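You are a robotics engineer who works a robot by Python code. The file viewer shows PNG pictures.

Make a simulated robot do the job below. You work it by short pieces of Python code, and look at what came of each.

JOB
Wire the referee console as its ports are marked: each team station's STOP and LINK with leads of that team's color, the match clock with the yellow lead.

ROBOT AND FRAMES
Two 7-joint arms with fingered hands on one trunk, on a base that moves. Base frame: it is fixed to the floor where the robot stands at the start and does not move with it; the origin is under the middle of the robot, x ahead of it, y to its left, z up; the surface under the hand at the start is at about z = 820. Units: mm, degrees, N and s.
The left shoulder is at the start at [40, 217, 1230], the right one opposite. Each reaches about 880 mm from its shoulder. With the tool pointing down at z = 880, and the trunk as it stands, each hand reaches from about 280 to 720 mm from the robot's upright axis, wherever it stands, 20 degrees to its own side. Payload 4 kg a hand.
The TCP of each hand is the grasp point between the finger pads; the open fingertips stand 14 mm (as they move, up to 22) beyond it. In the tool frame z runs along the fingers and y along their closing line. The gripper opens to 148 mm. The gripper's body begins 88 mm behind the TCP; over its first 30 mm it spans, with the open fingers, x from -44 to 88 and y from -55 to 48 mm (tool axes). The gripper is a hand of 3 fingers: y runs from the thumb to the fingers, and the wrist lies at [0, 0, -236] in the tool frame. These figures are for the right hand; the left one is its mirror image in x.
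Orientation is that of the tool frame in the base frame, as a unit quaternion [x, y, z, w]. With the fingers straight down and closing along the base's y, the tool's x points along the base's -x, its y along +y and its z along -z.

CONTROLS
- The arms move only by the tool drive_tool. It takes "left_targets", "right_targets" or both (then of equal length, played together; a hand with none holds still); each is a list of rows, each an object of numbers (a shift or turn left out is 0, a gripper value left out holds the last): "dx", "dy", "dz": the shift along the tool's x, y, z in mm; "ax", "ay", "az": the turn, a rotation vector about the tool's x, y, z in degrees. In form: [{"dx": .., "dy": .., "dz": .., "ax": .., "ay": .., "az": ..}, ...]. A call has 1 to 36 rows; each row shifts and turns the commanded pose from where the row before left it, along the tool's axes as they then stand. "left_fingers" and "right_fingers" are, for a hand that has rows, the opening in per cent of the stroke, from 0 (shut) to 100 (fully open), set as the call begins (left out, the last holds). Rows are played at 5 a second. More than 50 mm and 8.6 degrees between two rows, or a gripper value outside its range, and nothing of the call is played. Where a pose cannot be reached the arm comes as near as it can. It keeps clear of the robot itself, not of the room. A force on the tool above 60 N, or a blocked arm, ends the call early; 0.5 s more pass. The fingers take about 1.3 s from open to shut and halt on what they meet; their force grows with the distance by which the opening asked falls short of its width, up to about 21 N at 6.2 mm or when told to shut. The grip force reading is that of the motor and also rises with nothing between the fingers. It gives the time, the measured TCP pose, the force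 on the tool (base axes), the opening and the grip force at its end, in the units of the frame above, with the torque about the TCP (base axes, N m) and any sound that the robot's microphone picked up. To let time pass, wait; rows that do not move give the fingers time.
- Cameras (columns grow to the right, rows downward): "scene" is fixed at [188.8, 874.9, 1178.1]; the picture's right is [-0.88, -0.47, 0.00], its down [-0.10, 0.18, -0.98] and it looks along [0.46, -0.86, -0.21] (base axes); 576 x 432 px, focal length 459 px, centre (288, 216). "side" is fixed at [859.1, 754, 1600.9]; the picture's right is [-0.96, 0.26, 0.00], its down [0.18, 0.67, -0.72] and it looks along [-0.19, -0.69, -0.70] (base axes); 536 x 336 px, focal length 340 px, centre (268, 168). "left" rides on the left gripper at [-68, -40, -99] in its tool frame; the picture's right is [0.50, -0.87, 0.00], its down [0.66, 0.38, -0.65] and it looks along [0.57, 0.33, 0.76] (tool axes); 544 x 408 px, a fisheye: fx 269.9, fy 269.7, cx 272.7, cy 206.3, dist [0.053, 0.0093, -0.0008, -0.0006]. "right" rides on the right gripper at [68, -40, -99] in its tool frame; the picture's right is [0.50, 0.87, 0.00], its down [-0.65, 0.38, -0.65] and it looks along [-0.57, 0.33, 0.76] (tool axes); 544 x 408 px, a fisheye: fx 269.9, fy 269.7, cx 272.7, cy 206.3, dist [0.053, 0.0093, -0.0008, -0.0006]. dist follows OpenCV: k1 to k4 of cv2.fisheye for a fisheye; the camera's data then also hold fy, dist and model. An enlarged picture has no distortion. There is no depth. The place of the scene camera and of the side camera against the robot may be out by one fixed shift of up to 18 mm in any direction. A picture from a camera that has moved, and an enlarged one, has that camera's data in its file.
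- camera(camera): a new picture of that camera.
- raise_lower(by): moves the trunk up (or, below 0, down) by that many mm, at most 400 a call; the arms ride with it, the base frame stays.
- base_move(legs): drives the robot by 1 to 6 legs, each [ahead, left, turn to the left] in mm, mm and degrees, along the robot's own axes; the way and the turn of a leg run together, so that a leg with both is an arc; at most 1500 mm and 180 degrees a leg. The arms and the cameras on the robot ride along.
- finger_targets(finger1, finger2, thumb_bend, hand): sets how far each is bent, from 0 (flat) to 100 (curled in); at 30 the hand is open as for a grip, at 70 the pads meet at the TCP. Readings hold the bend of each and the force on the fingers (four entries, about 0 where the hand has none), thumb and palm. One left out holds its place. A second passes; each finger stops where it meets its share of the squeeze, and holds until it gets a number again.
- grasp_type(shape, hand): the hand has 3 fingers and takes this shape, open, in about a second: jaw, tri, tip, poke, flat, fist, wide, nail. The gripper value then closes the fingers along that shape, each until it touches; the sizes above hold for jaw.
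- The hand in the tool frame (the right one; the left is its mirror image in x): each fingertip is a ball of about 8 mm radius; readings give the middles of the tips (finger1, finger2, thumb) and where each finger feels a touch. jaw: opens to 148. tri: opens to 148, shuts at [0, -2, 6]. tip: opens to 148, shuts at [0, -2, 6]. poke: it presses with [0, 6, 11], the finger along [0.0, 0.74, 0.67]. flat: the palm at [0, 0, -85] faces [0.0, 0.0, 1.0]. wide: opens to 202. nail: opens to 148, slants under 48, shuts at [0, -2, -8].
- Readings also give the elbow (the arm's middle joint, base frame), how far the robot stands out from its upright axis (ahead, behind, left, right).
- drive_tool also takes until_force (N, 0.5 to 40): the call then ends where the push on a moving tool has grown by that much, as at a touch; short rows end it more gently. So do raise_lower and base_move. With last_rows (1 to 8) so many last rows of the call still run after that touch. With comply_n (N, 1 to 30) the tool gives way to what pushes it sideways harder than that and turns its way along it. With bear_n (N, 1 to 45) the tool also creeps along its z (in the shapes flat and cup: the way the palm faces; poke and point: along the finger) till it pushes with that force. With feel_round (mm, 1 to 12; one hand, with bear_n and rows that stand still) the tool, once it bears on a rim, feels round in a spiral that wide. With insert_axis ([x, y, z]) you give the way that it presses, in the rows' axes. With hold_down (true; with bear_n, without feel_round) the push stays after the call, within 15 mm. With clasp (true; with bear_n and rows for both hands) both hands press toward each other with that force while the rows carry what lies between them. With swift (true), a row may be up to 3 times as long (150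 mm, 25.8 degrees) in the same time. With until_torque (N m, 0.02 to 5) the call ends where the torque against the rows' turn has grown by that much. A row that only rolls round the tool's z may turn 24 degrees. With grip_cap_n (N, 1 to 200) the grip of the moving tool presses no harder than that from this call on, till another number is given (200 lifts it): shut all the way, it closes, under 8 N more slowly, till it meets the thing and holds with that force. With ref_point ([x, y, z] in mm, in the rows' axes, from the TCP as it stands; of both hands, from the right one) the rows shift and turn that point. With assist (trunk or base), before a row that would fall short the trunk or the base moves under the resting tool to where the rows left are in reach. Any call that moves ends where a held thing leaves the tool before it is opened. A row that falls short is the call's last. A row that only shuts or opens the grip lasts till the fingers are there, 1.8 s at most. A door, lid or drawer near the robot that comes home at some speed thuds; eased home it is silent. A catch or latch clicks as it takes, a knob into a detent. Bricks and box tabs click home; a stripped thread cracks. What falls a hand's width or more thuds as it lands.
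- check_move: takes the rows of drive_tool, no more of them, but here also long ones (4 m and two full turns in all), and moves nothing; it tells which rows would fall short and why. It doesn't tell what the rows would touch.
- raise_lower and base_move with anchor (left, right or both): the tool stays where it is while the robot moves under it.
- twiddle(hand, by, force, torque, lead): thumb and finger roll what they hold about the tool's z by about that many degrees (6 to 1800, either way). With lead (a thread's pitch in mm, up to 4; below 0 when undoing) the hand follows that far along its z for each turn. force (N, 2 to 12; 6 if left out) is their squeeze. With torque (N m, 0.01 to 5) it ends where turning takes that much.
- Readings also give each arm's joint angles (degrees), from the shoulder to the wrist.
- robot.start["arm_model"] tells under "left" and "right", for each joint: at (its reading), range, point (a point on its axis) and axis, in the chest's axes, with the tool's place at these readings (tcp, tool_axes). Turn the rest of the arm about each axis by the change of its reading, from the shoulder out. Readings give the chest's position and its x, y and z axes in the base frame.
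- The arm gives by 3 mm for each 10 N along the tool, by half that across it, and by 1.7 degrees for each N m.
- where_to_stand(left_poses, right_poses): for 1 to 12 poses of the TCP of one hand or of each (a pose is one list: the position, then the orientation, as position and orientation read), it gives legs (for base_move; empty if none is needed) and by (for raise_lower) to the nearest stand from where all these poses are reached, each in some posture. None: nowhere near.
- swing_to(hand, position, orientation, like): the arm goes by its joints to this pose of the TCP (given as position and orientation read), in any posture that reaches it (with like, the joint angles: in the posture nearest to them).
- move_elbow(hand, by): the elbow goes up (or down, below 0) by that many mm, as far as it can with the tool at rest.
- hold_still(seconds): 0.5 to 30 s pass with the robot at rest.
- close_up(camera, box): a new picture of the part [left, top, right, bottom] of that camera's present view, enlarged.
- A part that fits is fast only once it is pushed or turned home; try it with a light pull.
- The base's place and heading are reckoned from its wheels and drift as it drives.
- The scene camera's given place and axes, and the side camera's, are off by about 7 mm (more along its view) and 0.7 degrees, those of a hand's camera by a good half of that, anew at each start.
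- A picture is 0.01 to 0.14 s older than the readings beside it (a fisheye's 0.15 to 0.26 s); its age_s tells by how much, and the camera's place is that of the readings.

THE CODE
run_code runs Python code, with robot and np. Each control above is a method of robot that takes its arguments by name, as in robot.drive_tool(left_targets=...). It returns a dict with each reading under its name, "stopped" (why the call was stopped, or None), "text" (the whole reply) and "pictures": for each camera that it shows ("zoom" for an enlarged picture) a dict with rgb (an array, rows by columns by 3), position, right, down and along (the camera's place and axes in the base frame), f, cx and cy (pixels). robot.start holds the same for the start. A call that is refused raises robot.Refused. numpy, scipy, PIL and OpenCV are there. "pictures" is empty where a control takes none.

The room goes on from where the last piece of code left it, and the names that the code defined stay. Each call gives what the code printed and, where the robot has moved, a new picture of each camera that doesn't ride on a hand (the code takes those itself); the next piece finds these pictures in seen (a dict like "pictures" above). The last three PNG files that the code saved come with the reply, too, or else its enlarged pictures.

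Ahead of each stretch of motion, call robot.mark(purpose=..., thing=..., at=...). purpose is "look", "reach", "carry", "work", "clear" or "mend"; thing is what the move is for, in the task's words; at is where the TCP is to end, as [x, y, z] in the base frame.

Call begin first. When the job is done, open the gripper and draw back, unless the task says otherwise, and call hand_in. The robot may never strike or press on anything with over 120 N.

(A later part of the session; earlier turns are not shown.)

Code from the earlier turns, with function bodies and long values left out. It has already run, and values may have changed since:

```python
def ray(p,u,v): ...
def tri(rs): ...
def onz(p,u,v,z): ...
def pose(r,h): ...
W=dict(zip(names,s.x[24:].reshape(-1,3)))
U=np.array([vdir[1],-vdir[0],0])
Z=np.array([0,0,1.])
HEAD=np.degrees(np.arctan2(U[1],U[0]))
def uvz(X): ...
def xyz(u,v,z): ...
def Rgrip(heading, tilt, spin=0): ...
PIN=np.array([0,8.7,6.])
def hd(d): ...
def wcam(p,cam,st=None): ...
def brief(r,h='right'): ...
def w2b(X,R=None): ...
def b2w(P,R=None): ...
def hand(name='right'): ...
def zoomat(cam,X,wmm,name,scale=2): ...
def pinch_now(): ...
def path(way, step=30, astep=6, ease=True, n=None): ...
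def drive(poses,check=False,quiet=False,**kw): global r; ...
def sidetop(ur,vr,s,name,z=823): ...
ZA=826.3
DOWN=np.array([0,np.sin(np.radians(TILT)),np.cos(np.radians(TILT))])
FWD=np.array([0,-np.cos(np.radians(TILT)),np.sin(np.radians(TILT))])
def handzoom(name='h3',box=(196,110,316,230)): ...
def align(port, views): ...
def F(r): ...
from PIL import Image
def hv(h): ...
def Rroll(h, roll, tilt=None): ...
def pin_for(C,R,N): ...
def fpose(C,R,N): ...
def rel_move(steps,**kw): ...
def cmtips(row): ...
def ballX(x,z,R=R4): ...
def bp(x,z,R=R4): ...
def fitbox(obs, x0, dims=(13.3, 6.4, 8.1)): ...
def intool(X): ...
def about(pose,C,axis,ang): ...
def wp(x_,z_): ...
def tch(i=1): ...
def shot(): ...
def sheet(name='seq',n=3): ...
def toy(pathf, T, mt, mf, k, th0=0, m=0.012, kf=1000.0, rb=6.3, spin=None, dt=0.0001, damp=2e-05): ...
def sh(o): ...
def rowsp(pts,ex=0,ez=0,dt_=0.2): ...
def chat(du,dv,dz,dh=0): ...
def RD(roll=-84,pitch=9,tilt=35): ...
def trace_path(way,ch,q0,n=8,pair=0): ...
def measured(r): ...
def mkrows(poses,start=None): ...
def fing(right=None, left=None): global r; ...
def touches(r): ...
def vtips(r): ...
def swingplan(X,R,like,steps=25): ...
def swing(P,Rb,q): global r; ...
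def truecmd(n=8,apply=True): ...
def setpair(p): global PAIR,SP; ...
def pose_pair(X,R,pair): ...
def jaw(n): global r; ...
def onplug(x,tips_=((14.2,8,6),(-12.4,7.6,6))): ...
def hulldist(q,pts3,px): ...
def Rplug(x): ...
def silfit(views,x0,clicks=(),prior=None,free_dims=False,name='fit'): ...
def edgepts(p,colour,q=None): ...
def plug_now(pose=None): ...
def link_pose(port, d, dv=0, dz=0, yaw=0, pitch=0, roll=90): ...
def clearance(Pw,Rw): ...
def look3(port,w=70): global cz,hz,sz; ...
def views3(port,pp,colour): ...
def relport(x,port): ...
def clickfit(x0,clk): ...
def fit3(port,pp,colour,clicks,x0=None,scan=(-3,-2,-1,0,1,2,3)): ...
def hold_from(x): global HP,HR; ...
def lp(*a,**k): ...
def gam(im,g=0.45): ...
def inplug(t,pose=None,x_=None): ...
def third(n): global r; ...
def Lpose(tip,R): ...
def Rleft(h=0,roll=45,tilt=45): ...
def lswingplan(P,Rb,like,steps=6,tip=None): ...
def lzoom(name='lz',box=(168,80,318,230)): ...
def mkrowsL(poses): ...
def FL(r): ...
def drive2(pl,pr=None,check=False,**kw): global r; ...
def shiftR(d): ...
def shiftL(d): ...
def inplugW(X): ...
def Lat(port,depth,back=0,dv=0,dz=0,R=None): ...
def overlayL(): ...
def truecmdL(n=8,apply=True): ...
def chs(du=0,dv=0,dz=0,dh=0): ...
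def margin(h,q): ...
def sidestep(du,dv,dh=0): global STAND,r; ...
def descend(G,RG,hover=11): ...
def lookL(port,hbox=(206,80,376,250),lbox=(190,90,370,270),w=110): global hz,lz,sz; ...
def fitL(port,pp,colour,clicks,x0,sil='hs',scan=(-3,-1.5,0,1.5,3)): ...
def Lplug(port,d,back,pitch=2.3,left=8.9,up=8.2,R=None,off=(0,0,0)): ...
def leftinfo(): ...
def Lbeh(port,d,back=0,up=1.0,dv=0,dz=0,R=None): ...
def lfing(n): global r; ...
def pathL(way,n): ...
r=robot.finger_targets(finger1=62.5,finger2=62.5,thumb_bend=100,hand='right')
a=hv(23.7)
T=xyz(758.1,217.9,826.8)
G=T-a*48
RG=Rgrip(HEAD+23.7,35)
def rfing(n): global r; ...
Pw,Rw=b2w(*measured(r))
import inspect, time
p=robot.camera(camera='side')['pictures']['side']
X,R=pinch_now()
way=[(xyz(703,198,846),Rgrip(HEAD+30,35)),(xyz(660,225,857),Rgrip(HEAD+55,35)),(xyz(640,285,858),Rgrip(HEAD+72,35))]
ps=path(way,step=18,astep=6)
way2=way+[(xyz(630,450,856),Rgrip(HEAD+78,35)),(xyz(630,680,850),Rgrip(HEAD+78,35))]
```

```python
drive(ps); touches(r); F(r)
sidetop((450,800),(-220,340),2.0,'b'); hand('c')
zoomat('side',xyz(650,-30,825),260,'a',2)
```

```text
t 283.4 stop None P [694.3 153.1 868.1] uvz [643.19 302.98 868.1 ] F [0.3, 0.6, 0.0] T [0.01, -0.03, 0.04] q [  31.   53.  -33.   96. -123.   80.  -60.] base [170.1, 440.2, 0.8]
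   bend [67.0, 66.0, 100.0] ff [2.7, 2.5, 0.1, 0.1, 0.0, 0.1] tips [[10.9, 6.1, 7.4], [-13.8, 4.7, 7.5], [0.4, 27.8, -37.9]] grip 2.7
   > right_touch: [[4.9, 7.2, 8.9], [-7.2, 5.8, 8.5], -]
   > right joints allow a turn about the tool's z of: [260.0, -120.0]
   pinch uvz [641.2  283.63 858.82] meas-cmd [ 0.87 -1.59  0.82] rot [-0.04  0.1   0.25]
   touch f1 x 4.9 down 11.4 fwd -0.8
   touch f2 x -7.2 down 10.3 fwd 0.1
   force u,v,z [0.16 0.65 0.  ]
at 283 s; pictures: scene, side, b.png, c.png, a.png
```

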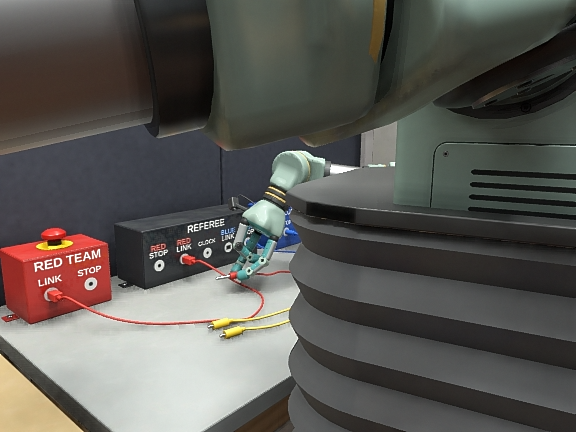

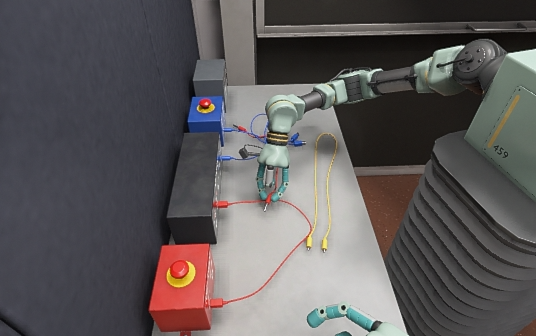

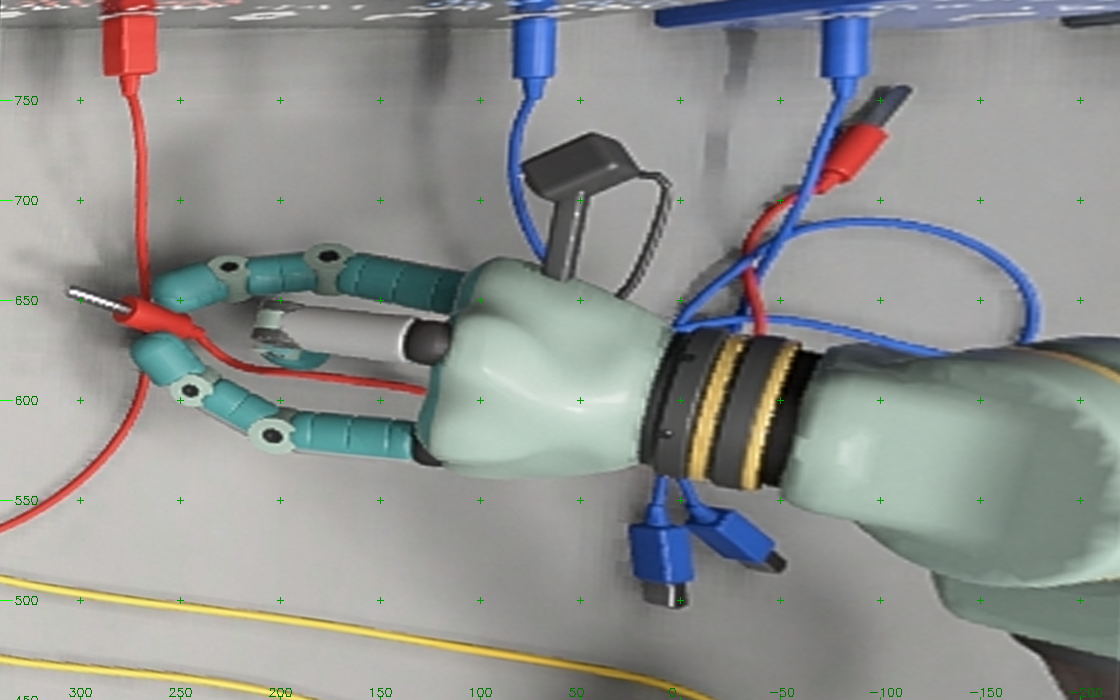

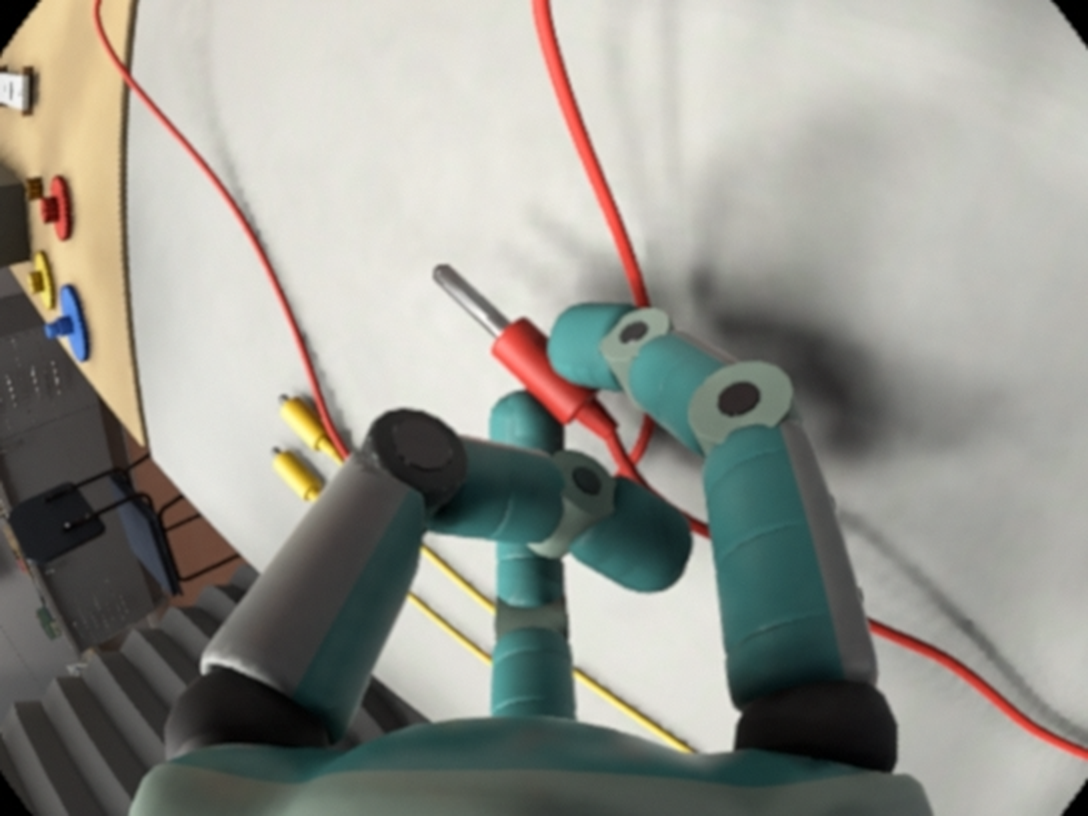

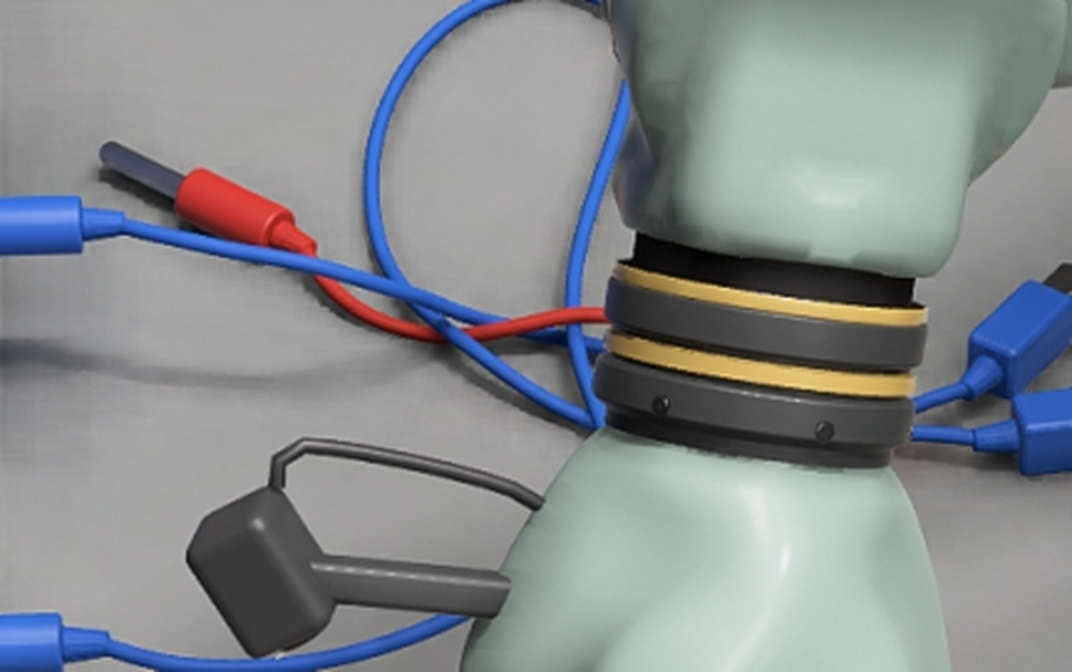

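```python
import linecache
print(r['text'])
print(brief.__code__.co_filename, sidestep.__code__.co_filename)
fns=[k for k in linecache.cache if k.startswith('<')]
print(len(fns), fns[:3], fns[-3:])
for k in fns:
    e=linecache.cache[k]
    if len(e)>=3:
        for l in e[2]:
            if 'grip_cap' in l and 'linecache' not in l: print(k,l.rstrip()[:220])
```

```text
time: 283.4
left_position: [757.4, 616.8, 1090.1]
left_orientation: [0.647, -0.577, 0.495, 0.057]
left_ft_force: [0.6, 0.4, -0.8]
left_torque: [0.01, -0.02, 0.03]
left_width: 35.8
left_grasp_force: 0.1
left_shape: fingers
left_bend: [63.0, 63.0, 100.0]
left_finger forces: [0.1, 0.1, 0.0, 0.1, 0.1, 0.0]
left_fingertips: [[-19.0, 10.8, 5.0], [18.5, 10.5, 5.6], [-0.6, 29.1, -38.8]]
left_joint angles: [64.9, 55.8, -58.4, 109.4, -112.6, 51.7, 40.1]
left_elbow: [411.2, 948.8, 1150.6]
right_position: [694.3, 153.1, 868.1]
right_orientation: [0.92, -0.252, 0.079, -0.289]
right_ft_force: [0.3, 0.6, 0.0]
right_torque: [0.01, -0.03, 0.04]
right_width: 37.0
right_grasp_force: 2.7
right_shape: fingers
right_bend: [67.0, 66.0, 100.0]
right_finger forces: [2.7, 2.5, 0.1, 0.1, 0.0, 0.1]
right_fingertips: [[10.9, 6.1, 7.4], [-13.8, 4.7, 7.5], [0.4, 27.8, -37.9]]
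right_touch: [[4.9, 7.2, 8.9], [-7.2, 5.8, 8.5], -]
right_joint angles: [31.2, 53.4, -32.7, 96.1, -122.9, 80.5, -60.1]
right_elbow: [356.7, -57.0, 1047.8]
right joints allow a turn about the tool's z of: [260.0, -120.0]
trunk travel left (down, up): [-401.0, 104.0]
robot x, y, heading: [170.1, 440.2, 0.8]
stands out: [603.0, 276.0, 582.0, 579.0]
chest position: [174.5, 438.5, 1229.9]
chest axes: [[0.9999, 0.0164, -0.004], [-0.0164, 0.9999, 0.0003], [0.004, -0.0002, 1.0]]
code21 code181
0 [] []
at 283 s; pictures: none, as the robot has not moved
```

```python
fns=[k for k in linecache.cache if k.startswith('code')]
print(len(fns), fns[:3], fns[-3:])
import re
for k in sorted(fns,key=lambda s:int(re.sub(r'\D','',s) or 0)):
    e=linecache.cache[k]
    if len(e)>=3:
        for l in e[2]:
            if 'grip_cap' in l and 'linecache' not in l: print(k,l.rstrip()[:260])
```

```text
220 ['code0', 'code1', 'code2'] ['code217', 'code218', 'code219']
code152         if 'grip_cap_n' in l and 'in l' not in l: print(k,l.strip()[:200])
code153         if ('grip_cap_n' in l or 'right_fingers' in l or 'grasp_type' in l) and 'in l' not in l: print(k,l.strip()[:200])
at 283 s; pictures: none, as the robot has not moved
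```

```python
ps=path([(xyz(636,420,857),Rgrip(HEAD+78,35))],step=9,astep=6,ease=False); print(len(ps))
drive(ps,until_force=1.8); touches(r); F(r)
sidetop((450,800),(-220,340),2.0,'b'); hand('c')
zoomat('side',xyz(630,0,825),300,'a',2)
```

```text
16
t 289.5 stop None P [720.4 286.4 865.5] uvz [639.14 438.75 865.5 ] F [-0.7, -1.1, -0.8] T [0.0, -0.01, 0.02] q [  41.   39.  -43.   96. -135.   84.  -52.] base [170.1, 440.2, 0.8]
   bend [67.0, 66.0, 100.0] ff [2.4, 2.3, 0.1, 0.0, 0.1, 0.1] tips [[10.9, 6.1, 7.4], [-13.9, 5.0, 7.2], [0.1, 27.9, -39.4]] grip 3.0
   > right_touch: [[5.2, 7.9, 9.1], [-8.5, 6.7, 8.0], -]
   > right joints allow a turn about the tool's z of: [250.0, -130.0]
   pinch uvz [637.28 420.23 855.74] meas-cmd [ 1.31 -0.   -1.28] rot [-0.32  0.02 -0.04]
   touch f1 x 5.2 down 12.0 fwd -1.3
   touch f2 x -8.5 down 10.4 fwd -0.9
   force u,v,z [-0.44 -1.23 -0.8 ]
at 290 s; pictures: scene, side, b.png, c.png, a.png
```

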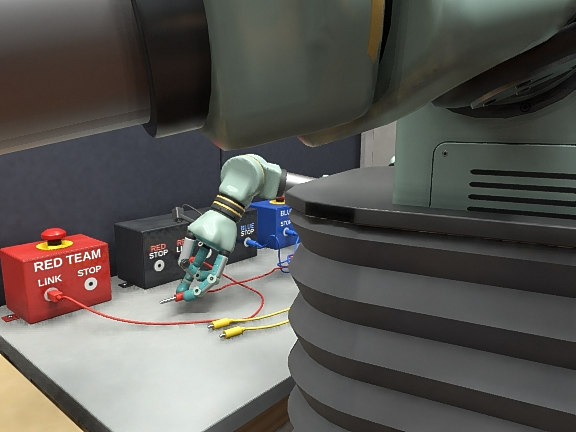

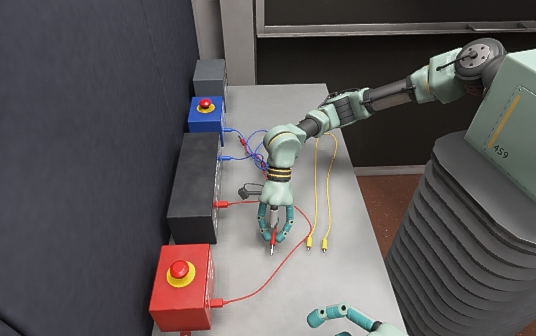

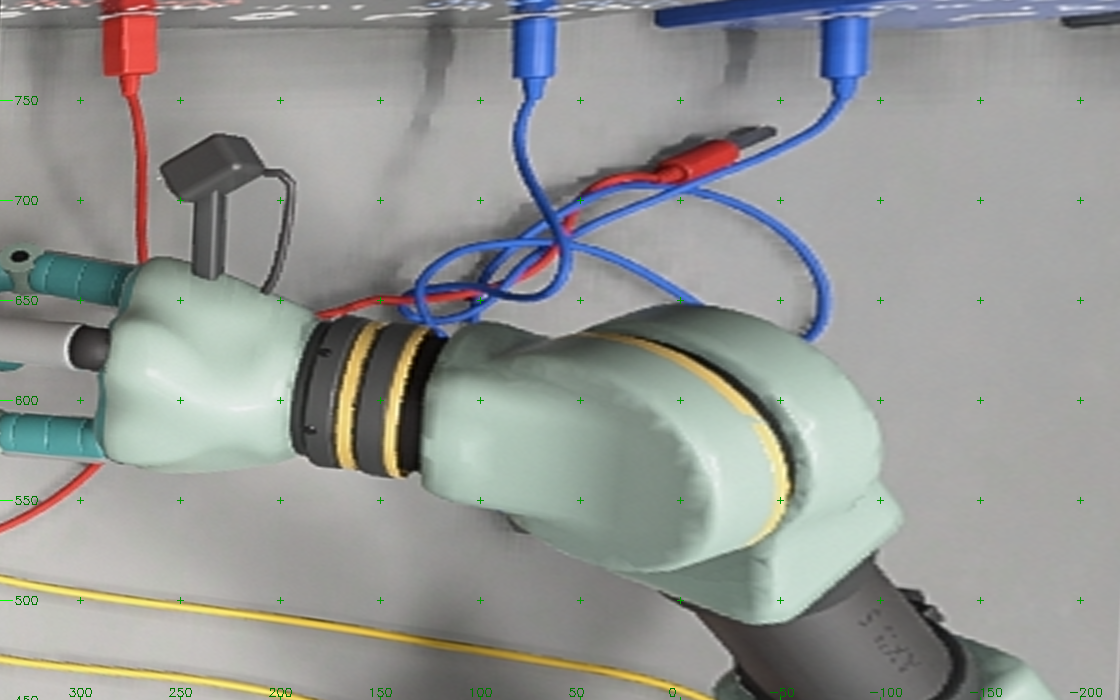

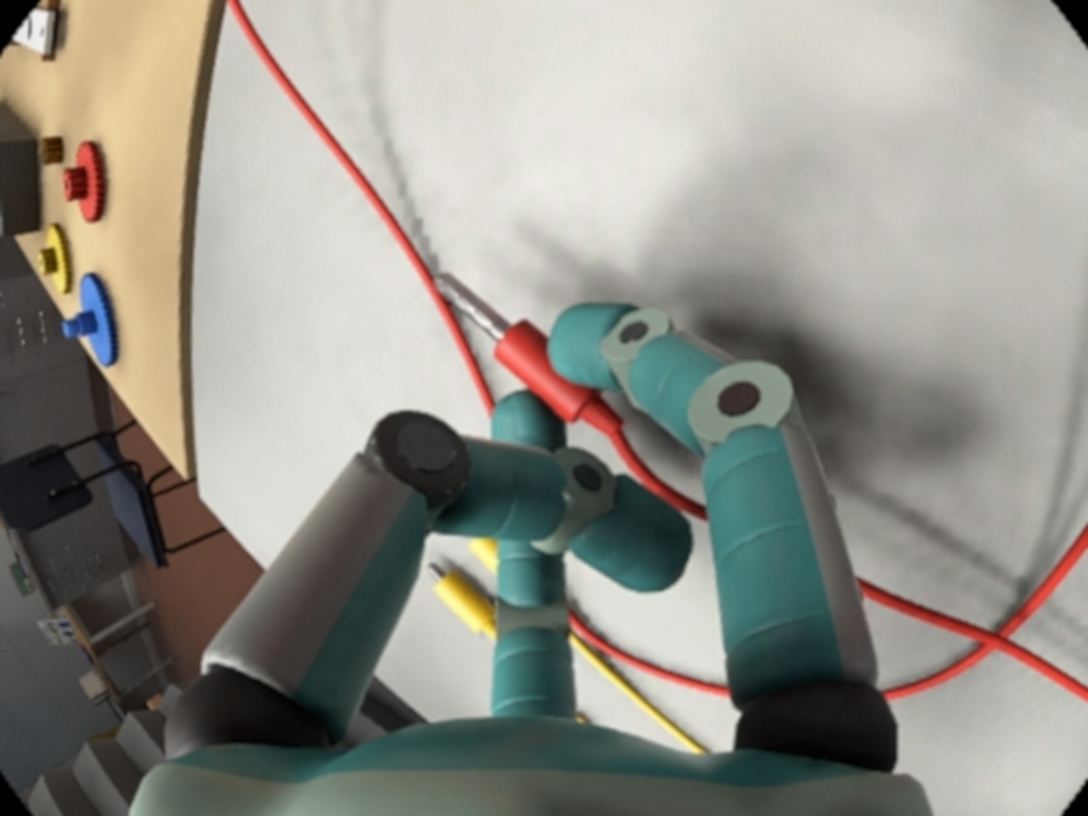

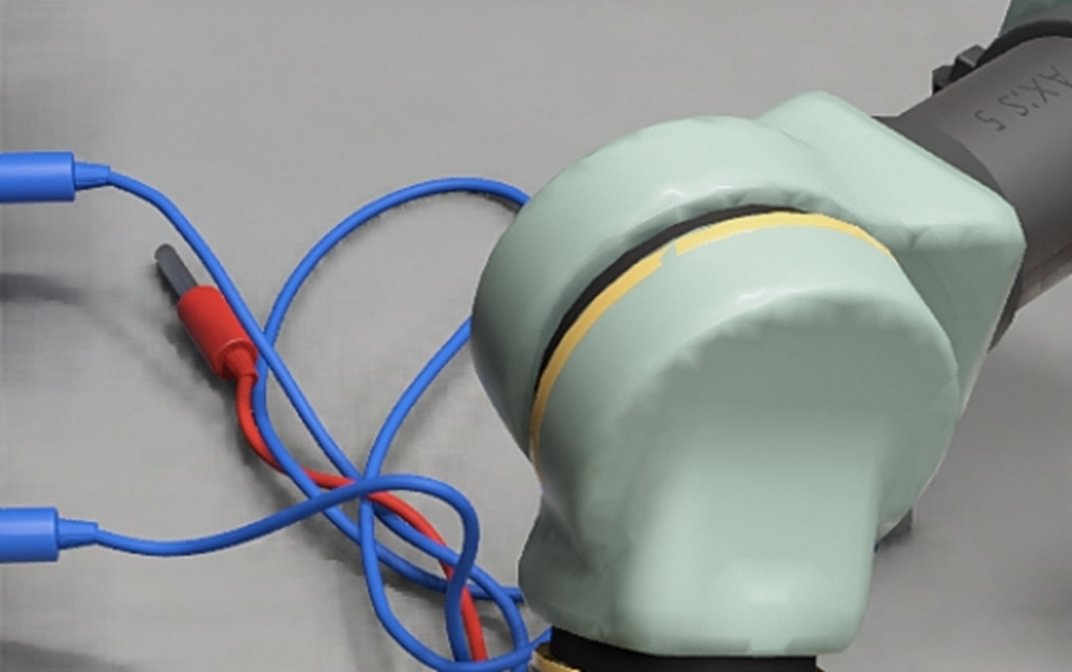

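```python
zoomat('side',xyz(665,95,830),170,'a',2)
zoomat('scene',xyz(660,100,835),200,'b',2)
p=robot.camera(camera='left')['pictures']['left']; Image.fromarray(p['rgb']).resize((1088,816),Image.LANCZOS).save('c.png')
```

```text
at 290 s; pictures: a.png, b.png, c.png
```

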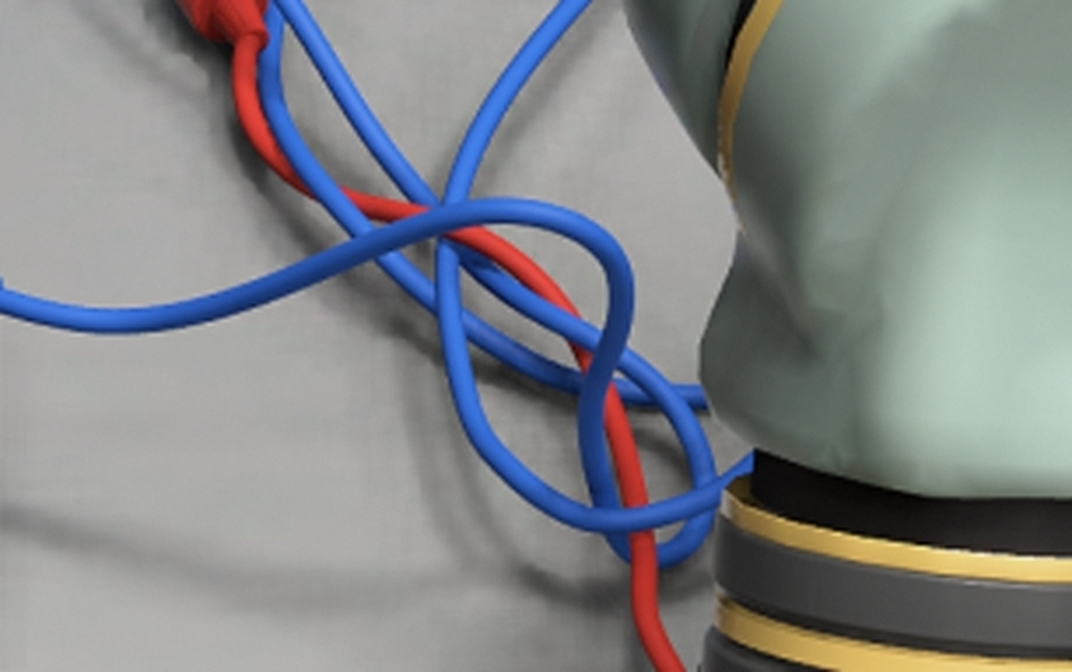

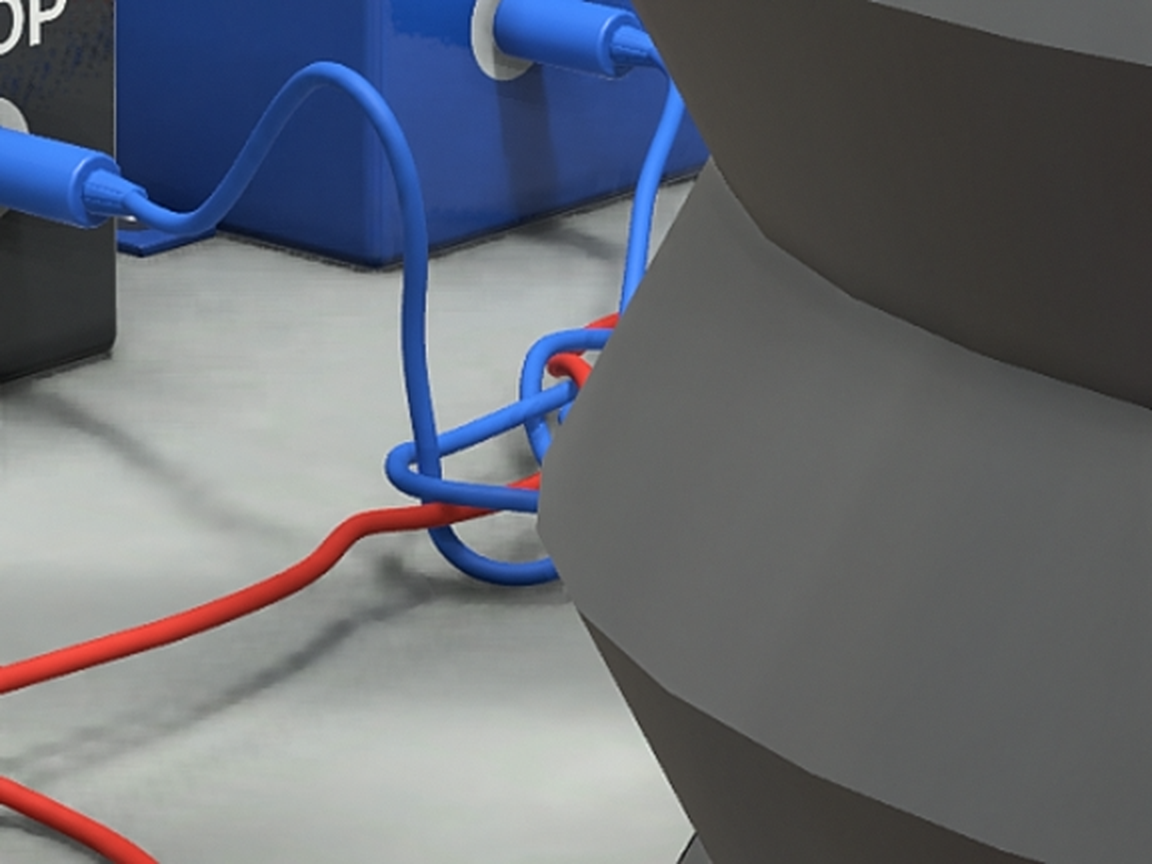

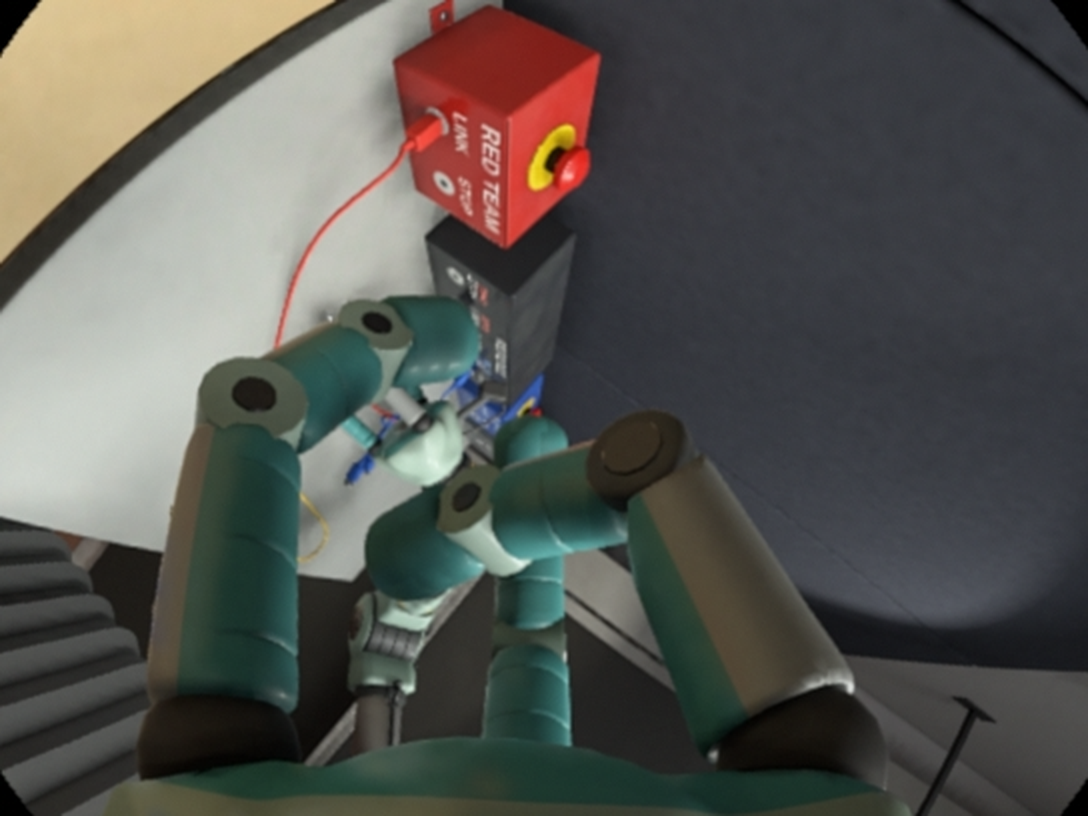

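```python
ps=path([(xyz(634,490,855),Rgrip(HEAD+78,35))],step=7,astep=6,ease=False); ps+=[ps[-1]]*2; print(len(ps))
drive(ps,until_force=1.6); touches(r); F(r)
sidetop((450,800),(-160,400),2.0,'b'); hand('c')
zoomat('side',xyz(650,100,825),260,'a',2)
```

```text
13
t 293.4 stop stopped in row 13 (right hand): the held thing left the tool; the commanded pose is now the measured one P [732.9 356.6 865.6] uvz [635.79 509.97 865.6 ] F [-0.4, -0.2, -0.1] T [-0.01, 0.05, -0.02] q [  44.   30.  -46.   94. -142.   86.  -47.] base [170.1, 440.2, 0.8]
   bend [69.0, 69.0, 100.0] ff [0.1, 0.1, 0.0, 0.1, 0.1, 0.1] tips [[7.0, 5.7, 5.9], [-8.4, 4.5, 4.7], [0.1, 27.9, -39.4]] grip 0.1
   > right joints allow a turn about the tool's z of: [240.0, -140.0]
   > stopped in row 13 (right hand): the held thing left the tool; the commanded pose is now the measured one
   pinch uvz [634.18 491.67 854.92] meas-cmd [ 0.56  1.63 -0.1 ] rot [-0.25  0.04 -0.1 ]
   force u,v,z [ 0.44 -0.   -0.26]
at 294 s; pictures: scene, side, b.png, c.png, a.png
```

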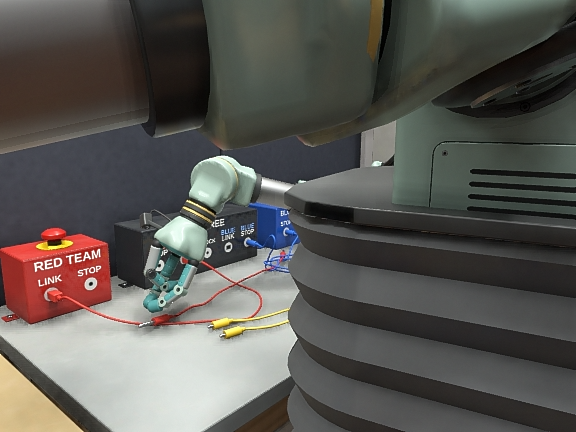

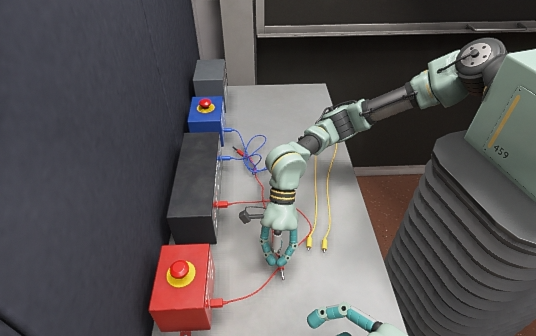

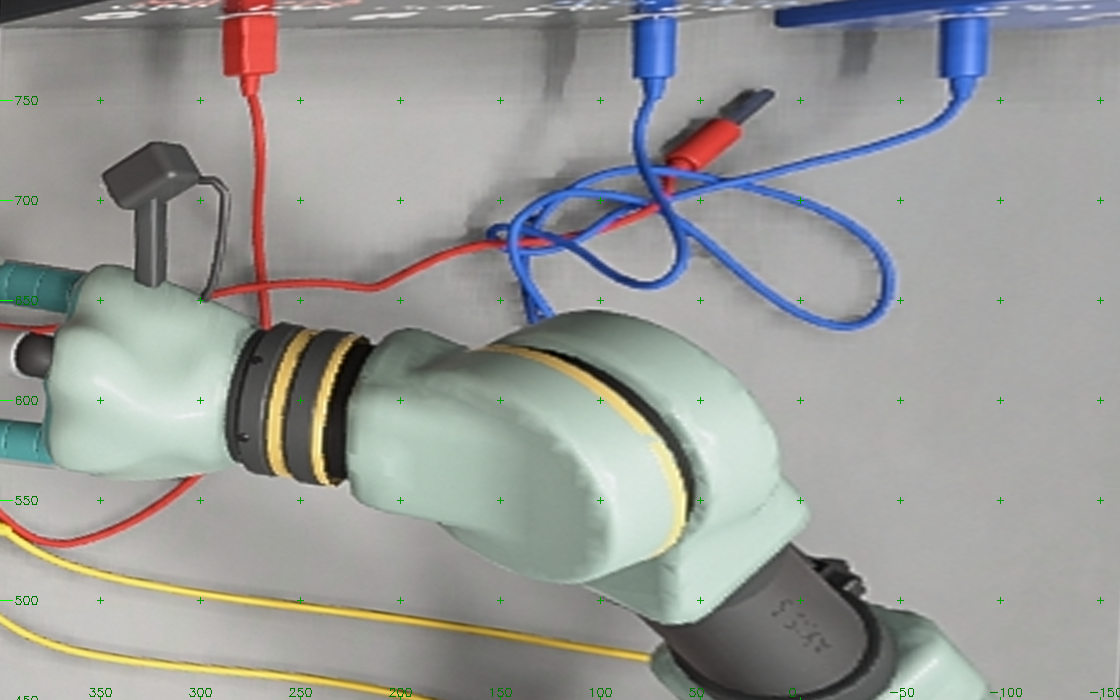

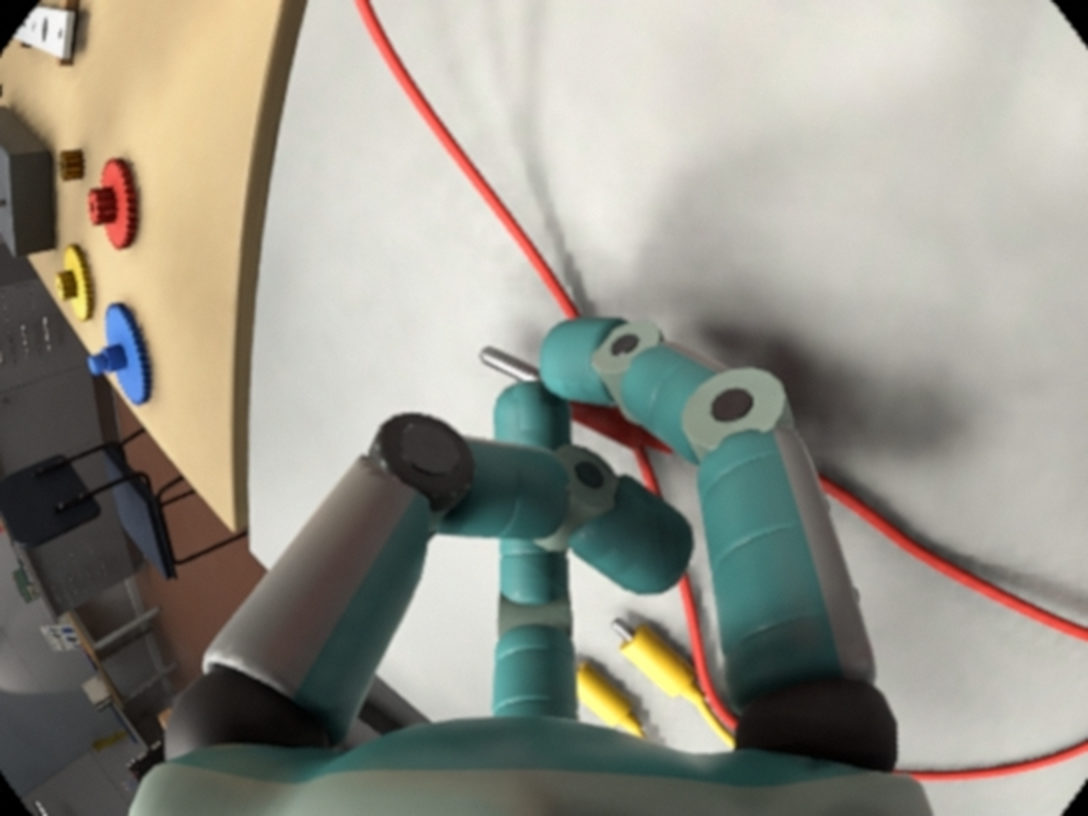

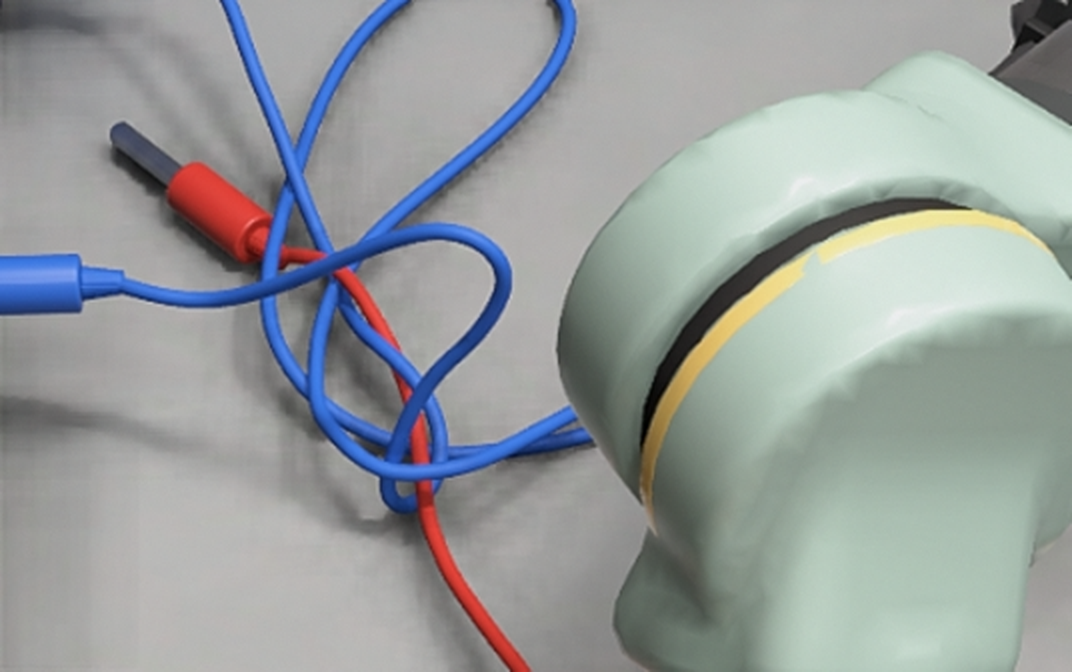

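```python
hz=handzoom('hz',(216,140,376,260))
sz=zoomat('side',xyz(620,490,826),130,'sz',2)
cz=zoomat('scene',xyz(620,490,826),130,'cz',2)
print(vtips(r), PIN, DOWN, FWD, ZA)
```

```text
[[  7.    5.7   5.9]
 [ -8.4   4.5   4.7]
 [  0.1  27.9 -39.4]] [0.  8.7 6. ] [0.   0.57 0.82] [ 0.   -0.82  0.57] 826.3
at 294 s; pictures: hz.png, sz.png, cz.png
```

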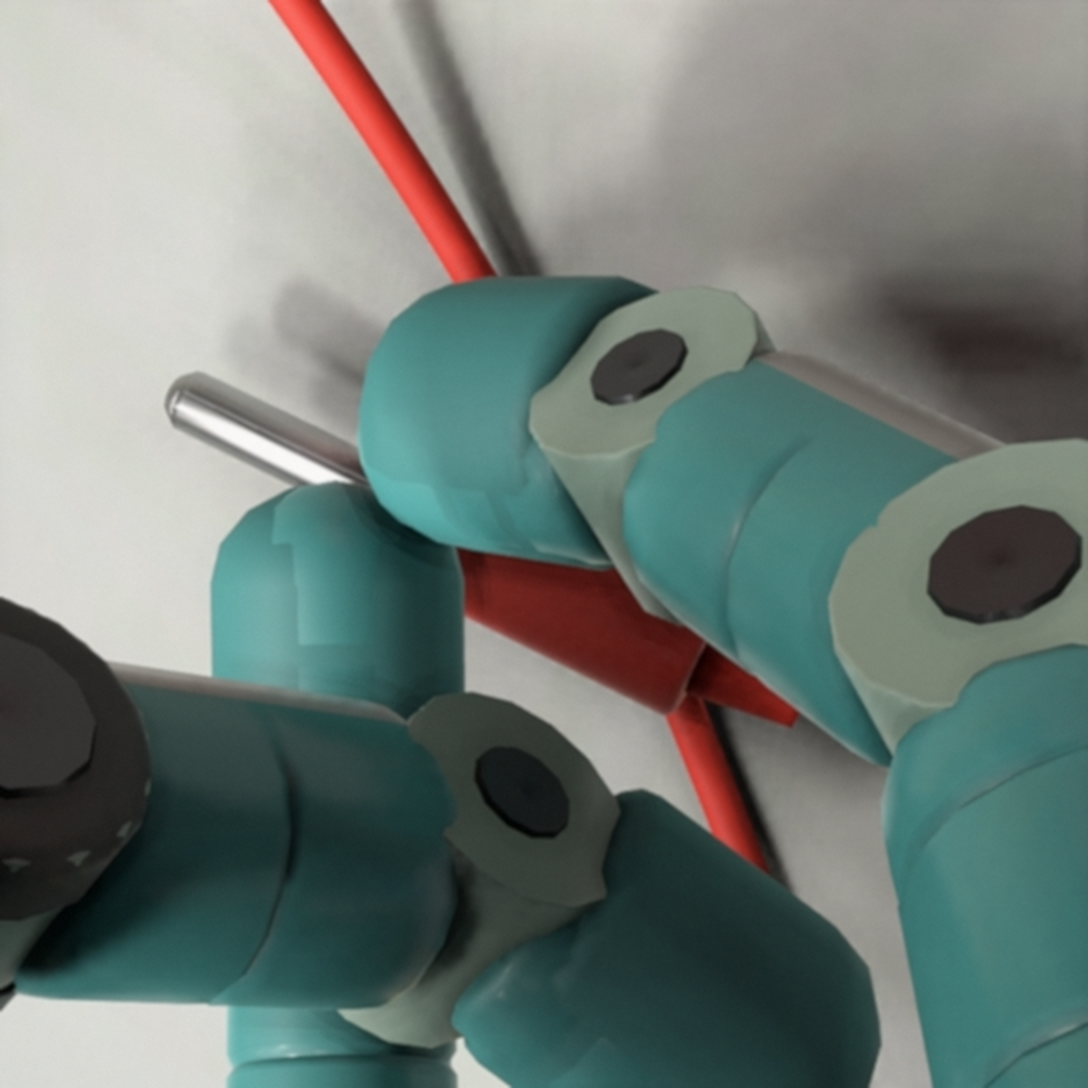

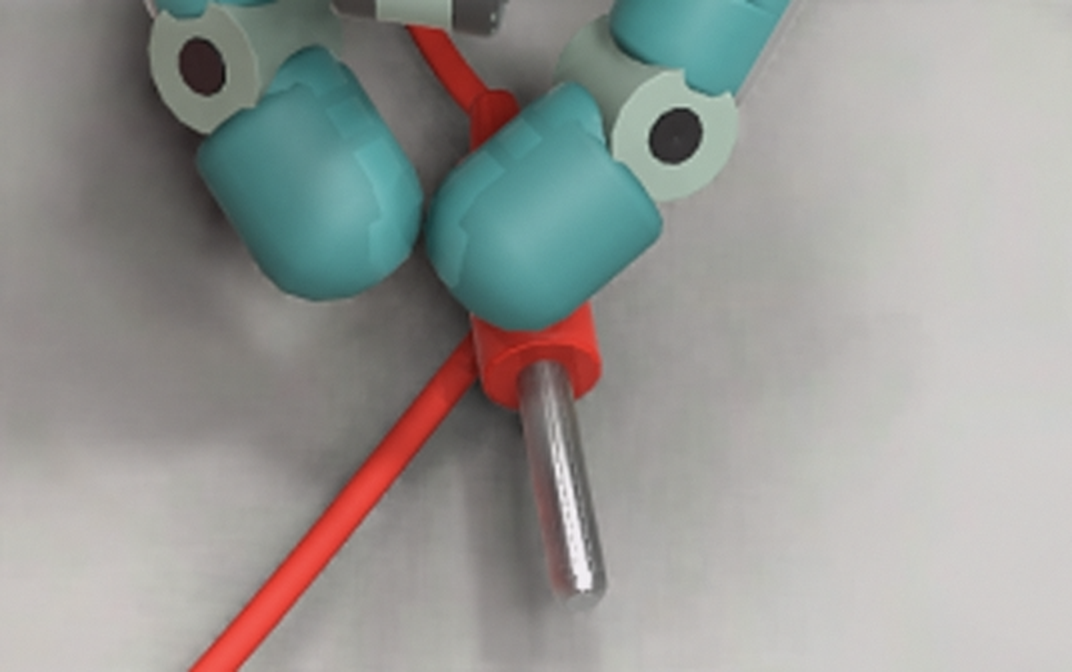

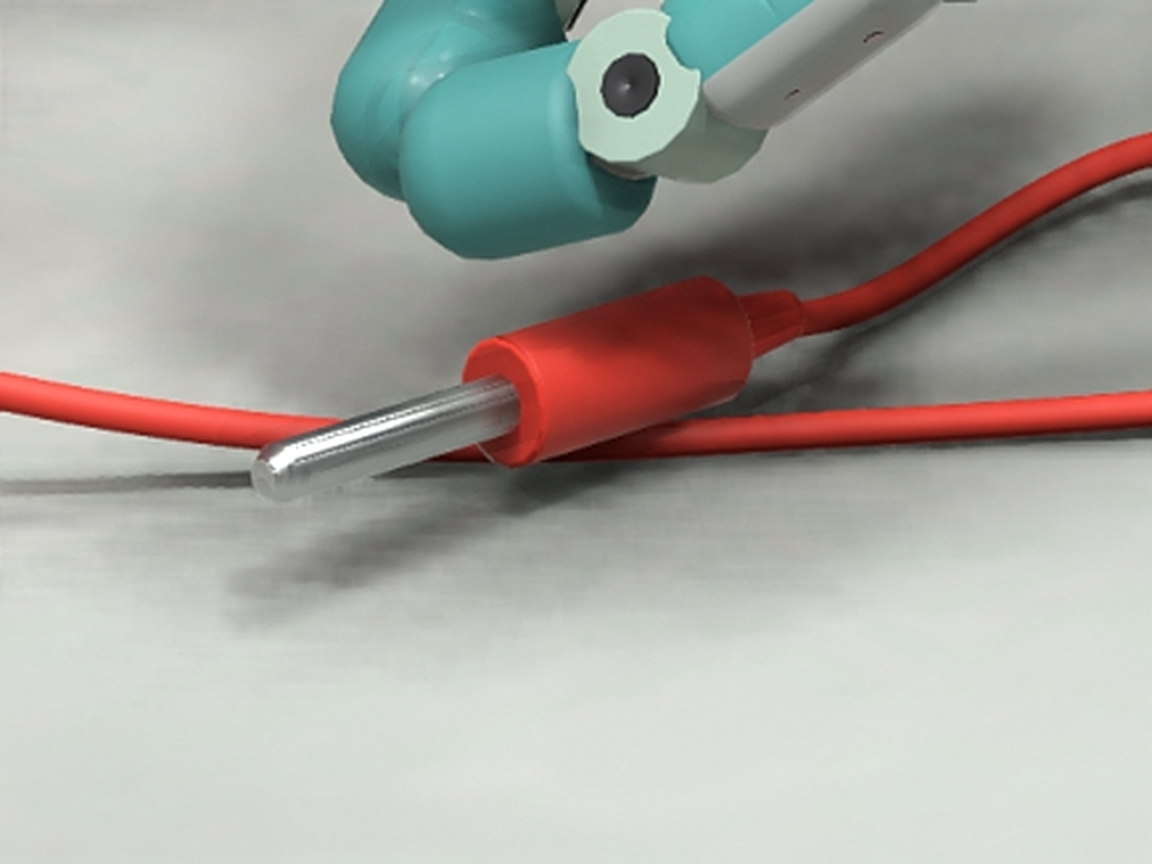

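```python
ch,cs_,cc_=wcam(hz,'right'),wcam(sz,'side'),wcam(cz,'scene')
T,e=tri([ray(ch,172,405),ray(cs_,582,598),ray(cc_,268,474)]); print('tip',uvz(T),e)
E,e=tri([ray(ch,803,707),ray(cs_,492,99),ray(cc_,805,314)]); print('rear',uvz(E),e)
a=(T-E); print(np.linalg.norm(a)); a/=np.linalg.norm(a); print('heading',hd(a)-HEAD,'pitch',np.degrees(np.arcsin(a[2])))
for px in [(470,275),(688,720),(745,860)]: print('link cord',uvz(onz(ch,*px,822)))
for px in [(470,350),(215,665)]: print('link cord',uvz(onz(cs_,*px,823)))
for px in [(640,442),(900,418),(1140,405)]: print('link cord',uvz(onz(cc_,*px,822)))
print(uvz(T-a*58),uvz(T-a*65))
```

```text
tip [618.   527.58 835.04] [0.2478181541552289, 0.13348235646359116, 0.3218705580422502]
rear [622.83 460.55 828.63] [1.3264298267709078, 0.39044764026410206, 1.2543670910810063]
67.50345257982794
heading 94.1208773904576 pitch 5.447399845761676
link cord [640.13 508.98 822.  ]
link cord [611.84 470.7  822.  ]
link cord [601.9  459.19 822.  ]
link cord [627.7  489.83 823.  ]
link cord [659.15 527.49 823.  ]
link cord [620.49 482.03 822.  ]
link cord [604.8  459.94 822.  ]
link cord [588.24 440.67 822.  ]
[622.15 469.99 829.53] [622.65 463.04 828.86]
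at 294 s; pictures: none, as the robot has not moved
```

```python
truecmd()
G=T-a*49; G[2]=830.3; RG=Rgrip(HEAD+92,35); print(uvz(G))
ps=path([(G+Z*11,RG),(G,RG),(xyz(600,520,835),Rgrip(HEAD+95,35)),(xyz(580,660,840),Rgrip(HEAD+95,35))],step=20)
drive(ps,check=True)
print([ (j['range']) for j in robot.start['arm_model']['right']['joints']] if 'joints' in robot.start['arm_model']['right'] else robot.start['arm_model']['right'])
```

```text
true cmd - CMD [-1.02 -0.9   1.26] sd 0.27
[621.5  478.92 830.3 ]
check: every row is in reach
right fingertips at the last pose, as now bent (base frame): [[724.0, 531.0, 841.0], [708.0, 534.0, 843.0], [711.0, 488.0, 866.0]]
{'at': [-20.04, 141.33, 22.79, 127.16, -70.9, 69.25, 117.09], 'range': [[-66.0, 170.0], [-23.0, 147.0], [-147.0, 147.0], [2.0, 144.0], [-164.0, 164.0], [-164.0, 164.0], [-172.0, 172.0]], 'point': [[35.2, -145.6, 1.1], [35.2, -215.8, 1.1], [64.2, -284.2, 81.6], [160.4, -434.8, 267.0], [237.0, -389.3, 237.5], [349.7, -272.5, 140.9], [350.1, -272.5, 85.9]], 'axis': [[0.0, -1.0, 0.0006], [-0.9408, 0.0002, 0.3389], [0.2646, -0.6244, 0.7349], [-0.1692, 0.7202, 0.6728], [0.5967, 0.6182, -0.5116], [-0.3913, 0.771, -0.5025], [0.0066, 0.0004, -1.0]], 'slides': [False, False, False, False, False, False, False], 'tcp': [351.3, -272.4, -94.8], 'tool_axes': [[-1.0, -0.0003, -0.0066], [-0.0003, 1.0, 0.0004], [0.0066, 0.0004, -1.0]]}
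at 294 s; pictures: scene, side
```

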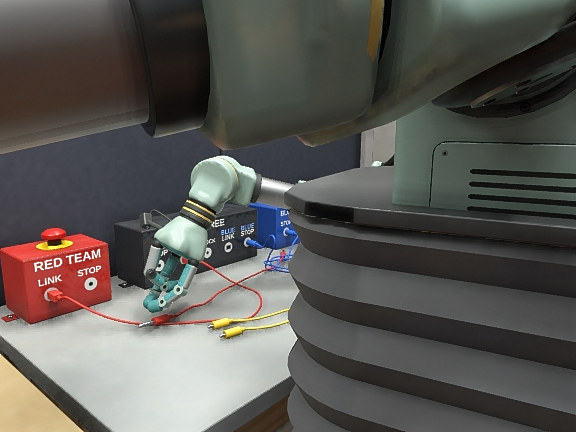

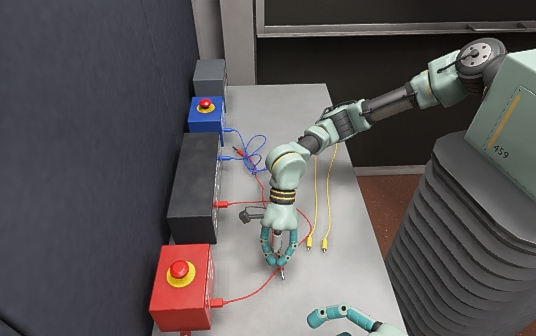

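```python
robot.mark(purpose='mend',thing='red STOP plug that slipped',at=list(map(float,w2b(G))))
rfing(63.5)
ps=path([(G+Z*18,RG),(G+Z*5,RG)],step=7,astep=5)+[w2b(G+Z*k-RG@PIN,RG) for k in (2.5,0.8,0,0)]
print(len(ps)); drive(ps); touches(r); F(r)
hz=handzoom('hz',(216,110,376,260)); cz=zoomat('scene',xyz(620,490,826),130,'cz',2); sz=zoomat('side',xyz(620,490,826),130,'sz',2)
```

```text
t 294.5 [63.0, 63.0, 100.0] [[18.4, 10.1, 5.9], [-18.4, 10.2, 5.9]] ff [0.0, 0.0, 0.1, 0.0, 0.0, 0.0]
   force u,v,z [-0.05 -0.02  0.05]
10
t 297.1 stop None P [718.4 347.8 841.8] uvz [623.6  498.18 841.8 ] F [-1.5, 0.3, 2.9] T [0.03, 0.01, -0.02] q [  45.   31.  -49.   86. -130.   85.  -67.] base [170.1, 440.2, 0.8]
   bend [63.0, 63.0, 100.0] ff [1.9, 1.3, 0.0, 0.1, 0.0, 0.1] tips [[18.4, 10.1, 5.9], [-17.7, 10.7, 6.1], [0.2, 29.1, -37.5]] grip 1.7
   > right_touch: [[13.8, 13.3, 15.4], [-14.3, 14.3, 14.7], -]
   > right joints allow a turn about the tool's z of: [260.0, -110.0]
   pinch uvz [623.45 479.02 830.99] meas-cmd [ 1.92 -0.33  0.68] rot [-0.04  0.07  0.13]
   touch f1 x 13.8 down 20.2 fwd -2.1
   touch f2 x -14.3 down 20.2 fwd -3.3
   force u,v,z [-1.53 -0.04  2.9 ]
at 297 s; pictures: scene, side, hz.png, cz.png, sz.png
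```

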